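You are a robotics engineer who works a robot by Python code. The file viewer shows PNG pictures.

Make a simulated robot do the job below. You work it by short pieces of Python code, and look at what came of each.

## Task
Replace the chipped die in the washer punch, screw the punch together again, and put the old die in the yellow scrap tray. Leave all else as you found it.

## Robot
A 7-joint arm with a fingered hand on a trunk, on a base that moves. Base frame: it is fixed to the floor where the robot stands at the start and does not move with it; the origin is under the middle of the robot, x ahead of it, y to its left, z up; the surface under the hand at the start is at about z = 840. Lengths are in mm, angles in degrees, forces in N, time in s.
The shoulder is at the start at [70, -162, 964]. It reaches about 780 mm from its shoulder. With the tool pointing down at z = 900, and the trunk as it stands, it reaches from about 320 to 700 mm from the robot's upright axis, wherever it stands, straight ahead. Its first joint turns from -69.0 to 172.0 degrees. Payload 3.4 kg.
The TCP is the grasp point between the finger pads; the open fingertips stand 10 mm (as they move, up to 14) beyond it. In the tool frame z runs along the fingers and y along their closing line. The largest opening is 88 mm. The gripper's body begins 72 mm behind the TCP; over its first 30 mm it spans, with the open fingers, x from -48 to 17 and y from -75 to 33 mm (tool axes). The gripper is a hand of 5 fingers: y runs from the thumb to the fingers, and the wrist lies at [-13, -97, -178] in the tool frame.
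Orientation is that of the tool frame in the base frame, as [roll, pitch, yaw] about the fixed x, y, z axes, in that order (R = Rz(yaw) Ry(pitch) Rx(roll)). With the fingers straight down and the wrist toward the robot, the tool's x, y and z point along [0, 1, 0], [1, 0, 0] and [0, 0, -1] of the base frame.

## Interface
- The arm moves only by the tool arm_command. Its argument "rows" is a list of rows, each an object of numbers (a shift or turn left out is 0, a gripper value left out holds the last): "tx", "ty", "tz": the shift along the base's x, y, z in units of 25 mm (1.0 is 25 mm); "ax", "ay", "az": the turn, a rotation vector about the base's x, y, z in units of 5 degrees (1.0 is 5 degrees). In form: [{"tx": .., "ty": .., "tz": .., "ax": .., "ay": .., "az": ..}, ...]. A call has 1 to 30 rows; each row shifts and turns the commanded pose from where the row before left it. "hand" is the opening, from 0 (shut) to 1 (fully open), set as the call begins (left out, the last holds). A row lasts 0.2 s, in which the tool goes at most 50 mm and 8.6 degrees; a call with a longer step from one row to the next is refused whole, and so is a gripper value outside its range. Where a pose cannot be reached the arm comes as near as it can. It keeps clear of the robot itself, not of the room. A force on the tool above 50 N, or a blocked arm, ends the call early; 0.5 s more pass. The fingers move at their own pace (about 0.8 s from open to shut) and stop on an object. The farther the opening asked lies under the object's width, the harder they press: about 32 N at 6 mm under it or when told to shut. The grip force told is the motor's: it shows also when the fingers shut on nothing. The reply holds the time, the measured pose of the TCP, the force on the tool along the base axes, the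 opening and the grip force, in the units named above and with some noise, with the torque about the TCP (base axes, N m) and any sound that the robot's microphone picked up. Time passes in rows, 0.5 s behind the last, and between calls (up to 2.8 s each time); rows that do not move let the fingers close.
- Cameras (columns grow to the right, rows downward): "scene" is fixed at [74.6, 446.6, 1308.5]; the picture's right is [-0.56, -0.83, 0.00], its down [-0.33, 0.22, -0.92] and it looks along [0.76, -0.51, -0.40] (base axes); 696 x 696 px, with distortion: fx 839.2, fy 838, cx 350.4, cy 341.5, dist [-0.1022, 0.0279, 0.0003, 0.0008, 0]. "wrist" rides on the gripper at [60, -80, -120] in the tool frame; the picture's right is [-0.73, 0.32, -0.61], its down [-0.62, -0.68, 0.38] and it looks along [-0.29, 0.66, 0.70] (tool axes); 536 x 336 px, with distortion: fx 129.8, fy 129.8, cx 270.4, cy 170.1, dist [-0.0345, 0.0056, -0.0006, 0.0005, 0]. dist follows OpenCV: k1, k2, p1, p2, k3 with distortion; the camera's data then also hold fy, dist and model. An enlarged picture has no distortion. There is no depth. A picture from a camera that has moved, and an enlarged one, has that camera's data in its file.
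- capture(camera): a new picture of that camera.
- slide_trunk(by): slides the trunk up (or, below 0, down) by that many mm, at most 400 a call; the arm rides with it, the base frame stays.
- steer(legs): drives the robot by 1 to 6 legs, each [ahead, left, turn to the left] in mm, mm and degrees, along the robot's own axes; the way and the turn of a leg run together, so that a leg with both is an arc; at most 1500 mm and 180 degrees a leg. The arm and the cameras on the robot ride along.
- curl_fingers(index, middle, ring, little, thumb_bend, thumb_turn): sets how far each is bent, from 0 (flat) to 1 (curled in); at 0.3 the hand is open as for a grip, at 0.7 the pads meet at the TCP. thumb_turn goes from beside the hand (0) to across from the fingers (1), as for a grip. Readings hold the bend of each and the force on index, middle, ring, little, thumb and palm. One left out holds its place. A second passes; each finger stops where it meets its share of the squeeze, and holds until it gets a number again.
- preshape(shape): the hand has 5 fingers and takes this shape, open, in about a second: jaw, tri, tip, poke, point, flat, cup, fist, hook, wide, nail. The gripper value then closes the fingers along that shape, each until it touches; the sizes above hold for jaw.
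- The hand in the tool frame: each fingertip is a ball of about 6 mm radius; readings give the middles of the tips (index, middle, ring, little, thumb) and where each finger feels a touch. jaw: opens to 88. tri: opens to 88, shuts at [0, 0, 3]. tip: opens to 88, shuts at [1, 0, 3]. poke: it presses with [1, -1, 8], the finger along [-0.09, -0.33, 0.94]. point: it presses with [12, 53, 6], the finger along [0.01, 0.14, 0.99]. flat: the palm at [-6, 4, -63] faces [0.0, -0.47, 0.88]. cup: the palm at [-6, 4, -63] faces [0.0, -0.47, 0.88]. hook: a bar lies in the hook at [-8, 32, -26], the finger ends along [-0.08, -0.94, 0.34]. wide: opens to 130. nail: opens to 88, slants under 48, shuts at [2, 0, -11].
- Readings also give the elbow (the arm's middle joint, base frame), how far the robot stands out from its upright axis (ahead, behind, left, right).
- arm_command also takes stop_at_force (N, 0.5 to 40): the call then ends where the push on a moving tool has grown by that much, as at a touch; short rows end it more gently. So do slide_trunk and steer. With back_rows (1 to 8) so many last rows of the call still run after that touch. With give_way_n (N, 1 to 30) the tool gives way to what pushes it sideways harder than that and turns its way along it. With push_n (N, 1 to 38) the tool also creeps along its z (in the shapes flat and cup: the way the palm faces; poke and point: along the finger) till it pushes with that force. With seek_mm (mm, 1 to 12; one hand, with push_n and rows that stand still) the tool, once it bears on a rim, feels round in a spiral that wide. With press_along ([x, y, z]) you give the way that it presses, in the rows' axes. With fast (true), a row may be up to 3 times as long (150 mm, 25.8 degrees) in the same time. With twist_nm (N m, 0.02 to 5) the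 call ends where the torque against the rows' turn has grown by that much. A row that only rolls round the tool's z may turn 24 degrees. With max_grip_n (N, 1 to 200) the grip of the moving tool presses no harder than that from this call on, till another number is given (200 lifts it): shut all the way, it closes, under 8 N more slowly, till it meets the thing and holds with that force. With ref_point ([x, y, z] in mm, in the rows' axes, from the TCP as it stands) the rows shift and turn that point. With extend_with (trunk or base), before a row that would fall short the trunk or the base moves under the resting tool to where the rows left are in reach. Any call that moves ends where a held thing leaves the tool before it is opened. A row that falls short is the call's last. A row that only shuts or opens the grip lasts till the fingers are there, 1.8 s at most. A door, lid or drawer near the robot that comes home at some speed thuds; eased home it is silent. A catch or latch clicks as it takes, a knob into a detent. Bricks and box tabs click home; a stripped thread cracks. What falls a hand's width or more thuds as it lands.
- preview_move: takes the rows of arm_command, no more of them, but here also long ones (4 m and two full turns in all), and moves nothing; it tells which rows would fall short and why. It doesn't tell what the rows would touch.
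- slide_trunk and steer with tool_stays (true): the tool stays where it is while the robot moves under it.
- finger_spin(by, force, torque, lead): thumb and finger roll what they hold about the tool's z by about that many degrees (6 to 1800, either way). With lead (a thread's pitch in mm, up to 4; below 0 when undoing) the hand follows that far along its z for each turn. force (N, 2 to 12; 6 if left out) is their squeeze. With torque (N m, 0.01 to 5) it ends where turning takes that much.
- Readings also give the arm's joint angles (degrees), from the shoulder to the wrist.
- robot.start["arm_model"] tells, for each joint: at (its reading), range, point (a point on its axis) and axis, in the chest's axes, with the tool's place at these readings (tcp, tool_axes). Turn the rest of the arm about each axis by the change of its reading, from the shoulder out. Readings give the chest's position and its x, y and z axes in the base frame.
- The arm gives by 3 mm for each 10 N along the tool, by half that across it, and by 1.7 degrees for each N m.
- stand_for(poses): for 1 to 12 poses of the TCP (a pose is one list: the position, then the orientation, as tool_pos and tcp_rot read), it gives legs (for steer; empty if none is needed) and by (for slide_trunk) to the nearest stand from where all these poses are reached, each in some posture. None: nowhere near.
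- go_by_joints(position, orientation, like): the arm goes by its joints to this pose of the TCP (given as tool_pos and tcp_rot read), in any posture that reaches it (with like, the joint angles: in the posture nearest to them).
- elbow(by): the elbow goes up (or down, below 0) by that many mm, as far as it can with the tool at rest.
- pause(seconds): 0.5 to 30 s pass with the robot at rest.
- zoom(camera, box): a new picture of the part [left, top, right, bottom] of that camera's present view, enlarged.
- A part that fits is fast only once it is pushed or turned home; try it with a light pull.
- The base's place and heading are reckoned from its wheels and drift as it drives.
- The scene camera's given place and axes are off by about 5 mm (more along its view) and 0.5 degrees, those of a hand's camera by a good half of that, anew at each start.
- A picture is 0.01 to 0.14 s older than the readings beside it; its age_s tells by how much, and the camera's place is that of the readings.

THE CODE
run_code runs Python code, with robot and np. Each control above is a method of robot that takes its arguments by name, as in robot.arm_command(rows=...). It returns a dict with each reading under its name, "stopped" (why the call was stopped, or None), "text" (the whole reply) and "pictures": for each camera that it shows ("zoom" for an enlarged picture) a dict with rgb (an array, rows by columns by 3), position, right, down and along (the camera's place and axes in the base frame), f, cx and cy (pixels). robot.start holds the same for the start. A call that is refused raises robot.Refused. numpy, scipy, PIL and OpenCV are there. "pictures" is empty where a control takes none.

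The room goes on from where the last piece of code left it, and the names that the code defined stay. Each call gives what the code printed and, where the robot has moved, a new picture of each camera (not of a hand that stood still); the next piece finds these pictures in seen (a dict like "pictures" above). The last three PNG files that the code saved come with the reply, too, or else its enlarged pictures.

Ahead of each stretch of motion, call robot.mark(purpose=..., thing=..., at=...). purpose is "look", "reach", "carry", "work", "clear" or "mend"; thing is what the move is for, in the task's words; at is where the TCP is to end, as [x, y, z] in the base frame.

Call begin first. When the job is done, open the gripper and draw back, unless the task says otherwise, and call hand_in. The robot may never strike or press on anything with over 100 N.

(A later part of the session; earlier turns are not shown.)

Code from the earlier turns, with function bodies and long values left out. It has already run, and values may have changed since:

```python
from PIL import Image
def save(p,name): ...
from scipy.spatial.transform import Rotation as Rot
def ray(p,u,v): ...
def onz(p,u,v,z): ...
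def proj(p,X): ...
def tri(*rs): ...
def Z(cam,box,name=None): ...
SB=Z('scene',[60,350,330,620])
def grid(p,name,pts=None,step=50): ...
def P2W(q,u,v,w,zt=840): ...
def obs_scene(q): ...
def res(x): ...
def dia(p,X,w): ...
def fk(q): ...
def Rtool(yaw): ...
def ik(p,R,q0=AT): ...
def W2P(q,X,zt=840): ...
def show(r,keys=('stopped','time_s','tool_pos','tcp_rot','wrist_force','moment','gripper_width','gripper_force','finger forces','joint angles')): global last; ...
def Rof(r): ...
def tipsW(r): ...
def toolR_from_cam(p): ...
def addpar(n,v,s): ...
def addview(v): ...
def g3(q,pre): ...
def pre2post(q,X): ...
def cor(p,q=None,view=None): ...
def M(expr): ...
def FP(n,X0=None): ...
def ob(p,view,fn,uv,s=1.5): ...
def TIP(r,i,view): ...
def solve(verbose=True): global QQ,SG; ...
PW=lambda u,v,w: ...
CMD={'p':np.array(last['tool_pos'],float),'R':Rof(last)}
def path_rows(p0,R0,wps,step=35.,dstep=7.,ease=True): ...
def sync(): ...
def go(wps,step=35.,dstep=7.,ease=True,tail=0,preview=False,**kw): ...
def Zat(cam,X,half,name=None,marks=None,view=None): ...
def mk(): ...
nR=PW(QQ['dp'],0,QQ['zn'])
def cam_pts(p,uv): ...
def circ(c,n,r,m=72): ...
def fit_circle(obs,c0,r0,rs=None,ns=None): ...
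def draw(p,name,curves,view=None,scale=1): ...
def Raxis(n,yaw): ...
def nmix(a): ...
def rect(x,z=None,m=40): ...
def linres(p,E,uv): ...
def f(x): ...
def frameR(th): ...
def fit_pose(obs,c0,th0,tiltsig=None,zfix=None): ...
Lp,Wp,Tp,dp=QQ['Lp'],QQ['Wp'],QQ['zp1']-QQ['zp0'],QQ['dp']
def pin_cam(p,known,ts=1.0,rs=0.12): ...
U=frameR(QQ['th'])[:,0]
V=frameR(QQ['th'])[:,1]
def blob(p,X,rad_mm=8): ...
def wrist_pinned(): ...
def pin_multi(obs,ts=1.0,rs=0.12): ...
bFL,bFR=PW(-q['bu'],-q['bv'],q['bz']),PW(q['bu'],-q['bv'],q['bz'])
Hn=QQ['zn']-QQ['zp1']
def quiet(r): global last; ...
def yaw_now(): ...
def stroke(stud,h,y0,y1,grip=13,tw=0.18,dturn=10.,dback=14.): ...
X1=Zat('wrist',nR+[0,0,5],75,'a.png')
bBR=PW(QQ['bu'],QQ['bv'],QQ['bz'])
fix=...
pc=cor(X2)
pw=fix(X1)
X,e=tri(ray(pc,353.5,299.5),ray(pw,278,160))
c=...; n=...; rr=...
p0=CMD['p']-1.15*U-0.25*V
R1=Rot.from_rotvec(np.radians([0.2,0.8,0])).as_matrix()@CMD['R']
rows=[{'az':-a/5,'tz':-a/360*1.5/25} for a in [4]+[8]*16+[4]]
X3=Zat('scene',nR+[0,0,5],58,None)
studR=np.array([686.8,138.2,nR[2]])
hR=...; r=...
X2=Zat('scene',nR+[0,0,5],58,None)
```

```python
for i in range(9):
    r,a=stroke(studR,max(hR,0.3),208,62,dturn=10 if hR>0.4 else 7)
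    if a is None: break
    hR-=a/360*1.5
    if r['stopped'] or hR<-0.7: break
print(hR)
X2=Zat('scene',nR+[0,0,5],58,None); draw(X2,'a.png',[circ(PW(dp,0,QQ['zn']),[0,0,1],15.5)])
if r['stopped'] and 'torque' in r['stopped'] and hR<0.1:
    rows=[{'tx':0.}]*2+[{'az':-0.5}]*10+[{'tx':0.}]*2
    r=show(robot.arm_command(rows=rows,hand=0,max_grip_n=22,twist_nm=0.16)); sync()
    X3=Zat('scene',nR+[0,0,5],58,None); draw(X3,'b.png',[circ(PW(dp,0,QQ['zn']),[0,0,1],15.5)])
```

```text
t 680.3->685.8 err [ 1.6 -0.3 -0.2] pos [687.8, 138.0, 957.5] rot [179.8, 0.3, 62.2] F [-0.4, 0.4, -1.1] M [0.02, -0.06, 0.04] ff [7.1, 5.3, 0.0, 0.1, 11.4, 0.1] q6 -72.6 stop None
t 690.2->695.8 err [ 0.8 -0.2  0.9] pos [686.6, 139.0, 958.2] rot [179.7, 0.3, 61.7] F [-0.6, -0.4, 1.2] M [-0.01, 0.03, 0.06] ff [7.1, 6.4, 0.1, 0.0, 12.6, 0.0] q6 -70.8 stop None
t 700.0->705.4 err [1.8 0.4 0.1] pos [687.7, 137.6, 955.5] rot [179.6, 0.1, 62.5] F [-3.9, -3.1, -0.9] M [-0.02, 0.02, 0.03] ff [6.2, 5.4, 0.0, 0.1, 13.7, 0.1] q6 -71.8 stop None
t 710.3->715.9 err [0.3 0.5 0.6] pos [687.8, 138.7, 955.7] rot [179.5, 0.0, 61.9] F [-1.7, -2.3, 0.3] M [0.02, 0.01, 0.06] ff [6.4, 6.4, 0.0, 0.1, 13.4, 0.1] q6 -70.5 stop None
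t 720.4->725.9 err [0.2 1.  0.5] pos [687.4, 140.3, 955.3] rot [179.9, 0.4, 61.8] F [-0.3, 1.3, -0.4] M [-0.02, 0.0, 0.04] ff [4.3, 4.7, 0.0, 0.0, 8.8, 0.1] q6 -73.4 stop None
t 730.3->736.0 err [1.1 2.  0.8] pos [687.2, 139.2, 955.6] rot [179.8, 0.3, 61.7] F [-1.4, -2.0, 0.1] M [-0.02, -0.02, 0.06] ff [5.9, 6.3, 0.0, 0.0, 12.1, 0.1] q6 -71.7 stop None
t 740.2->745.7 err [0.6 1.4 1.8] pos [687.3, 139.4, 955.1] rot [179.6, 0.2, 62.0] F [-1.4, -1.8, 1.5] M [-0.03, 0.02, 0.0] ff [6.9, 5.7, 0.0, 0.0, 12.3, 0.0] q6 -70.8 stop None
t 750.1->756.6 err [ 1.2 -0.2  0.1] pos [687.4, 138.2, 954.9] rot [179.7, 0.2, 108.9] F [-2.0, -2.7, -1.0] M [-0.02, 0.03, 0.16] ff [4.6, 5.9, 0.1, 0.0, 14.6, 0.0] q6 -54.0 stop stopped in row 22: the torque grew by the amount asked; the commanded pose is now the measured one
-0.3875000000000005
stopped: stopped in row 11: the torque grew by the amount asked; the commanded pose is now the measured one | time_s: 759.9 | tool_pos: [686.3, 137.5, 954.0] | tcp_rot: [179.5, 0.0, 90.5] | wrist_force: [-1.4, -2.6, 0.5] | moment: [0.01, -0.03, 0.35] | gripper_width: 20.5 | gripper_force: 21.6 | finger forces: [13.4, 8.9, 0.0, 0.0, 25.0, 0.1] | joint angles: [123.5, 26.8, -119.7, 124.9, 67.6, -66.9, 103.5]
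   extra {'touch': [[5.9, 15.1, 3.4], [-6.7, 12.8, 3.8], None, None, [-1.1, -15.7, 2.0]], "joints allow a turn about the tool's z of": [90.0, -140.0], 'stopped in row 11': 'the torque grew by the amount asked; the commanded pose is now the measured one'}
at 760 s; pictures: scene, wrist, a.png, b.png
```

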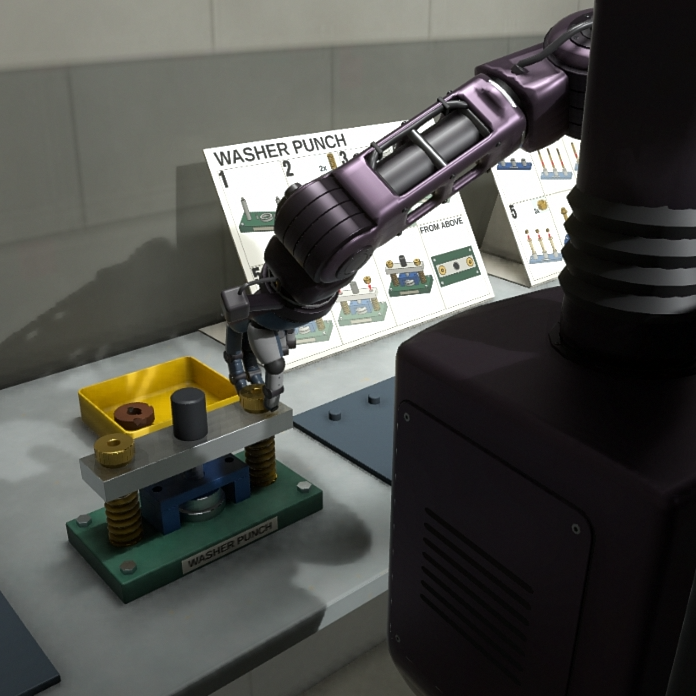

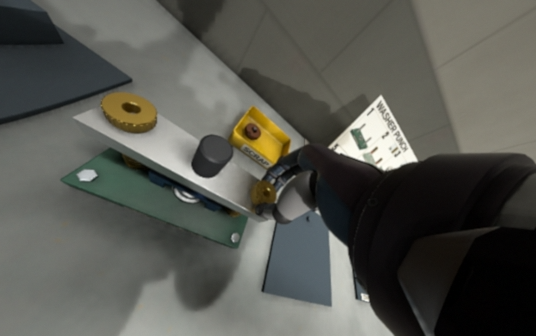

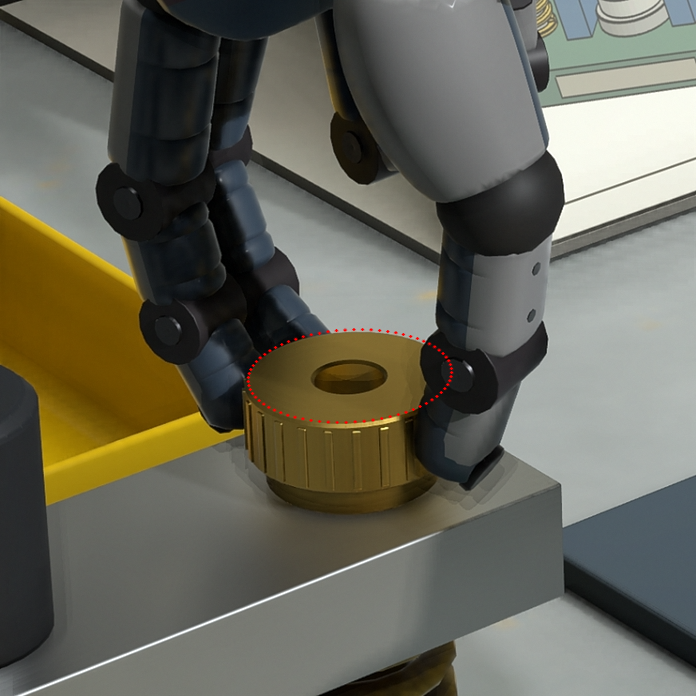

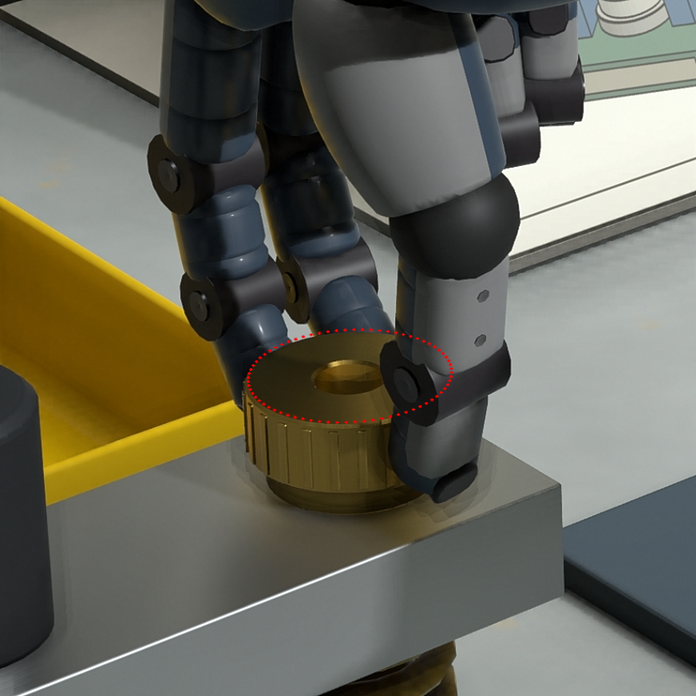

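```python
endP=np.array([690.,30.,1040.])
robot.mark(purpose='clear',thing='washer punch',at=endP.tolist())
r=go([(CMD['p'],None)],hand=0.6,tail=1)
p0=CMD['p'].copy()
r=go([(p0+[0,0,45],None),(endP,Rtool(92))],step=30,hand=1.0)
E=Z('scene',[60,350,330,620],'a.png')
Image.fromarray(np.hstack([SB['rgb'],E['rgb']])).save('b.png')
Ew=Z('wrist',[0,60,330,336],'c.png')
```

```text
stopped: None | time_s: 761.3 | tool_pos: [687.1, 138.0, 953.2] | tcp_rot: [179.5, 0.1, 90.0] | wrist_force: [-0.3, 0.4, 0.0] | moment: [-0.03, 0.0, 0.03] | gripper_width: 52.9 | gripper_force: 0.0 | finger forces: [0.1, 0.0, 0.0, 0.0, 0.1, 0.1] | joint angles: [123.5, 26.6, -119.7, 124.8, 67.8, -67.1, 104.0]
   extra {'mean force': [-0.68, -1.0, 0.06], "joints allow a turn about the tool's z of": [90.0, -140.0]}
   err [ 0.8  0.5 -0.8] [-0.1 -0.  -0.5] rows 2
stopped: None | time_s: 763.3 | tool_pos: [690.1, 29.0, 1039.9] | tcp_rot: [-179.9, 0.1, 91.7] | wrist_force: [0.4, -0.4, -0.3] | moment: [0.03, 0.0, -0.01] | gripper_width: 86.3 | gripper_force: 0.1 | finger forces: [0.0, 0.0, 0.0, 0.1, 0.0, 0.1] | joint angles: [136.6, 48.7, -119.3, 123.4, 83.2, -67.5, 73.2]
   extra {"joints allow a turn about the tool's z of": [80.0, -110.0]}
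   err [ 0.1 -1.  -0.1] [-0.1  0.1 -0.3] rows 8
at 763 s; pictures: scene, wrist, a.png, b.png, c.png
```

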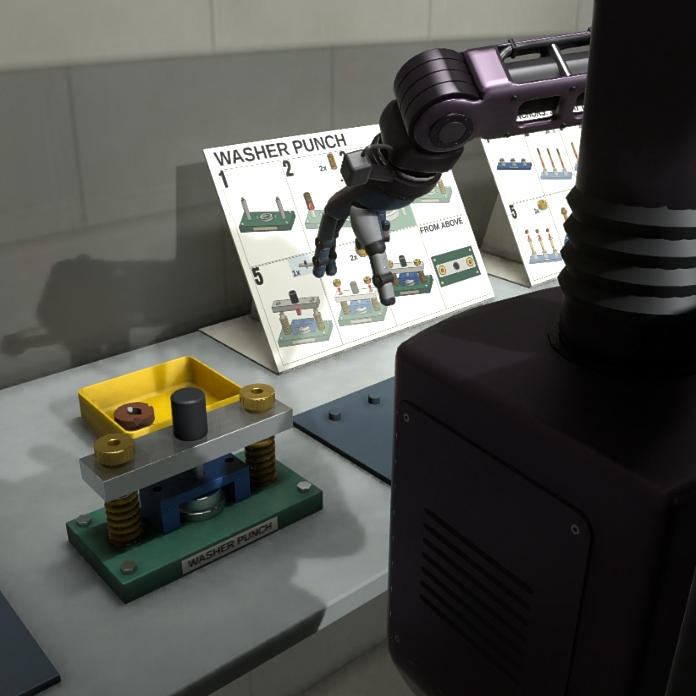

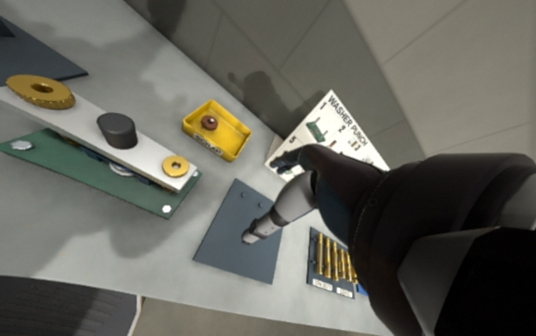

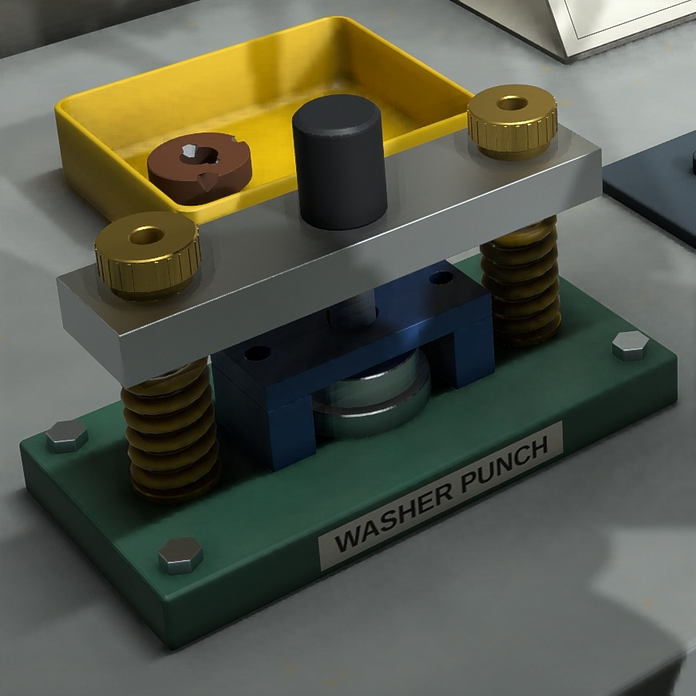

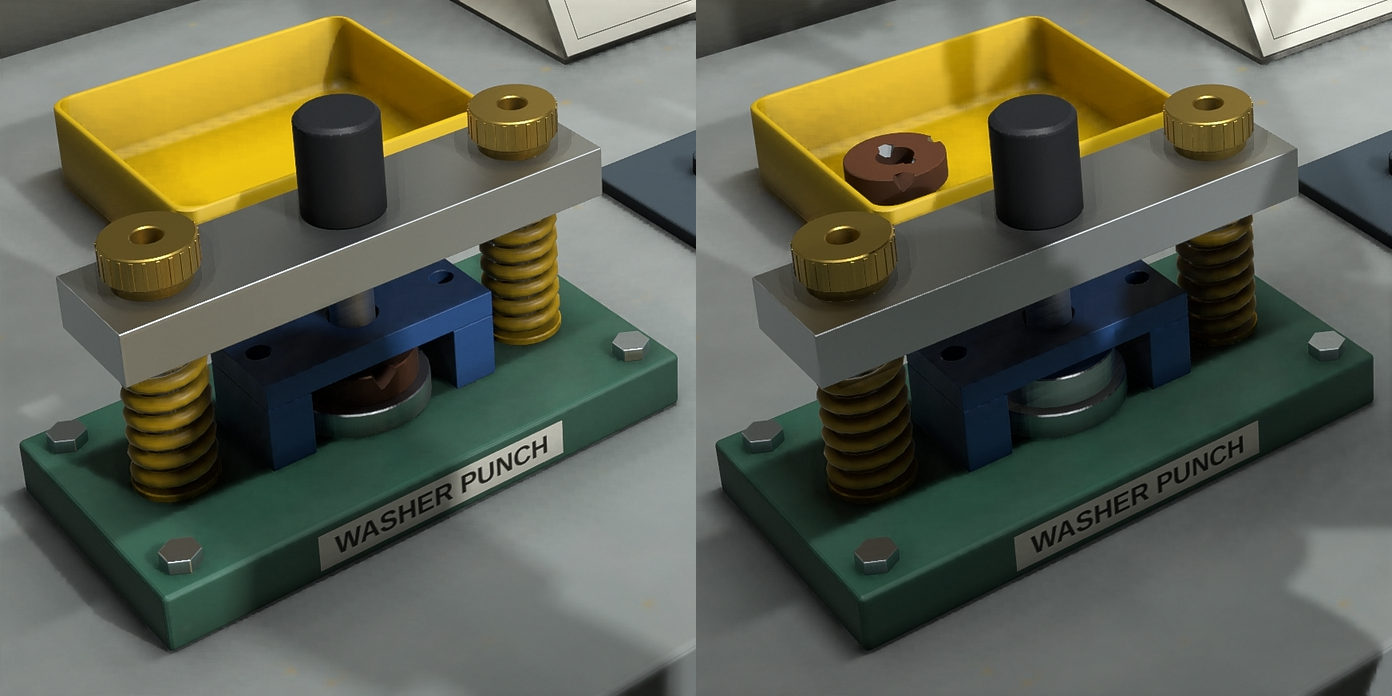

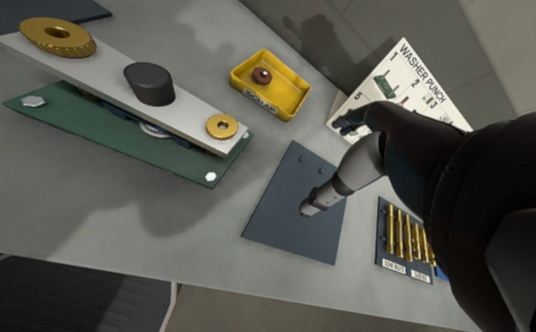

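Request:
hand_in()

```text
Handed in.
```

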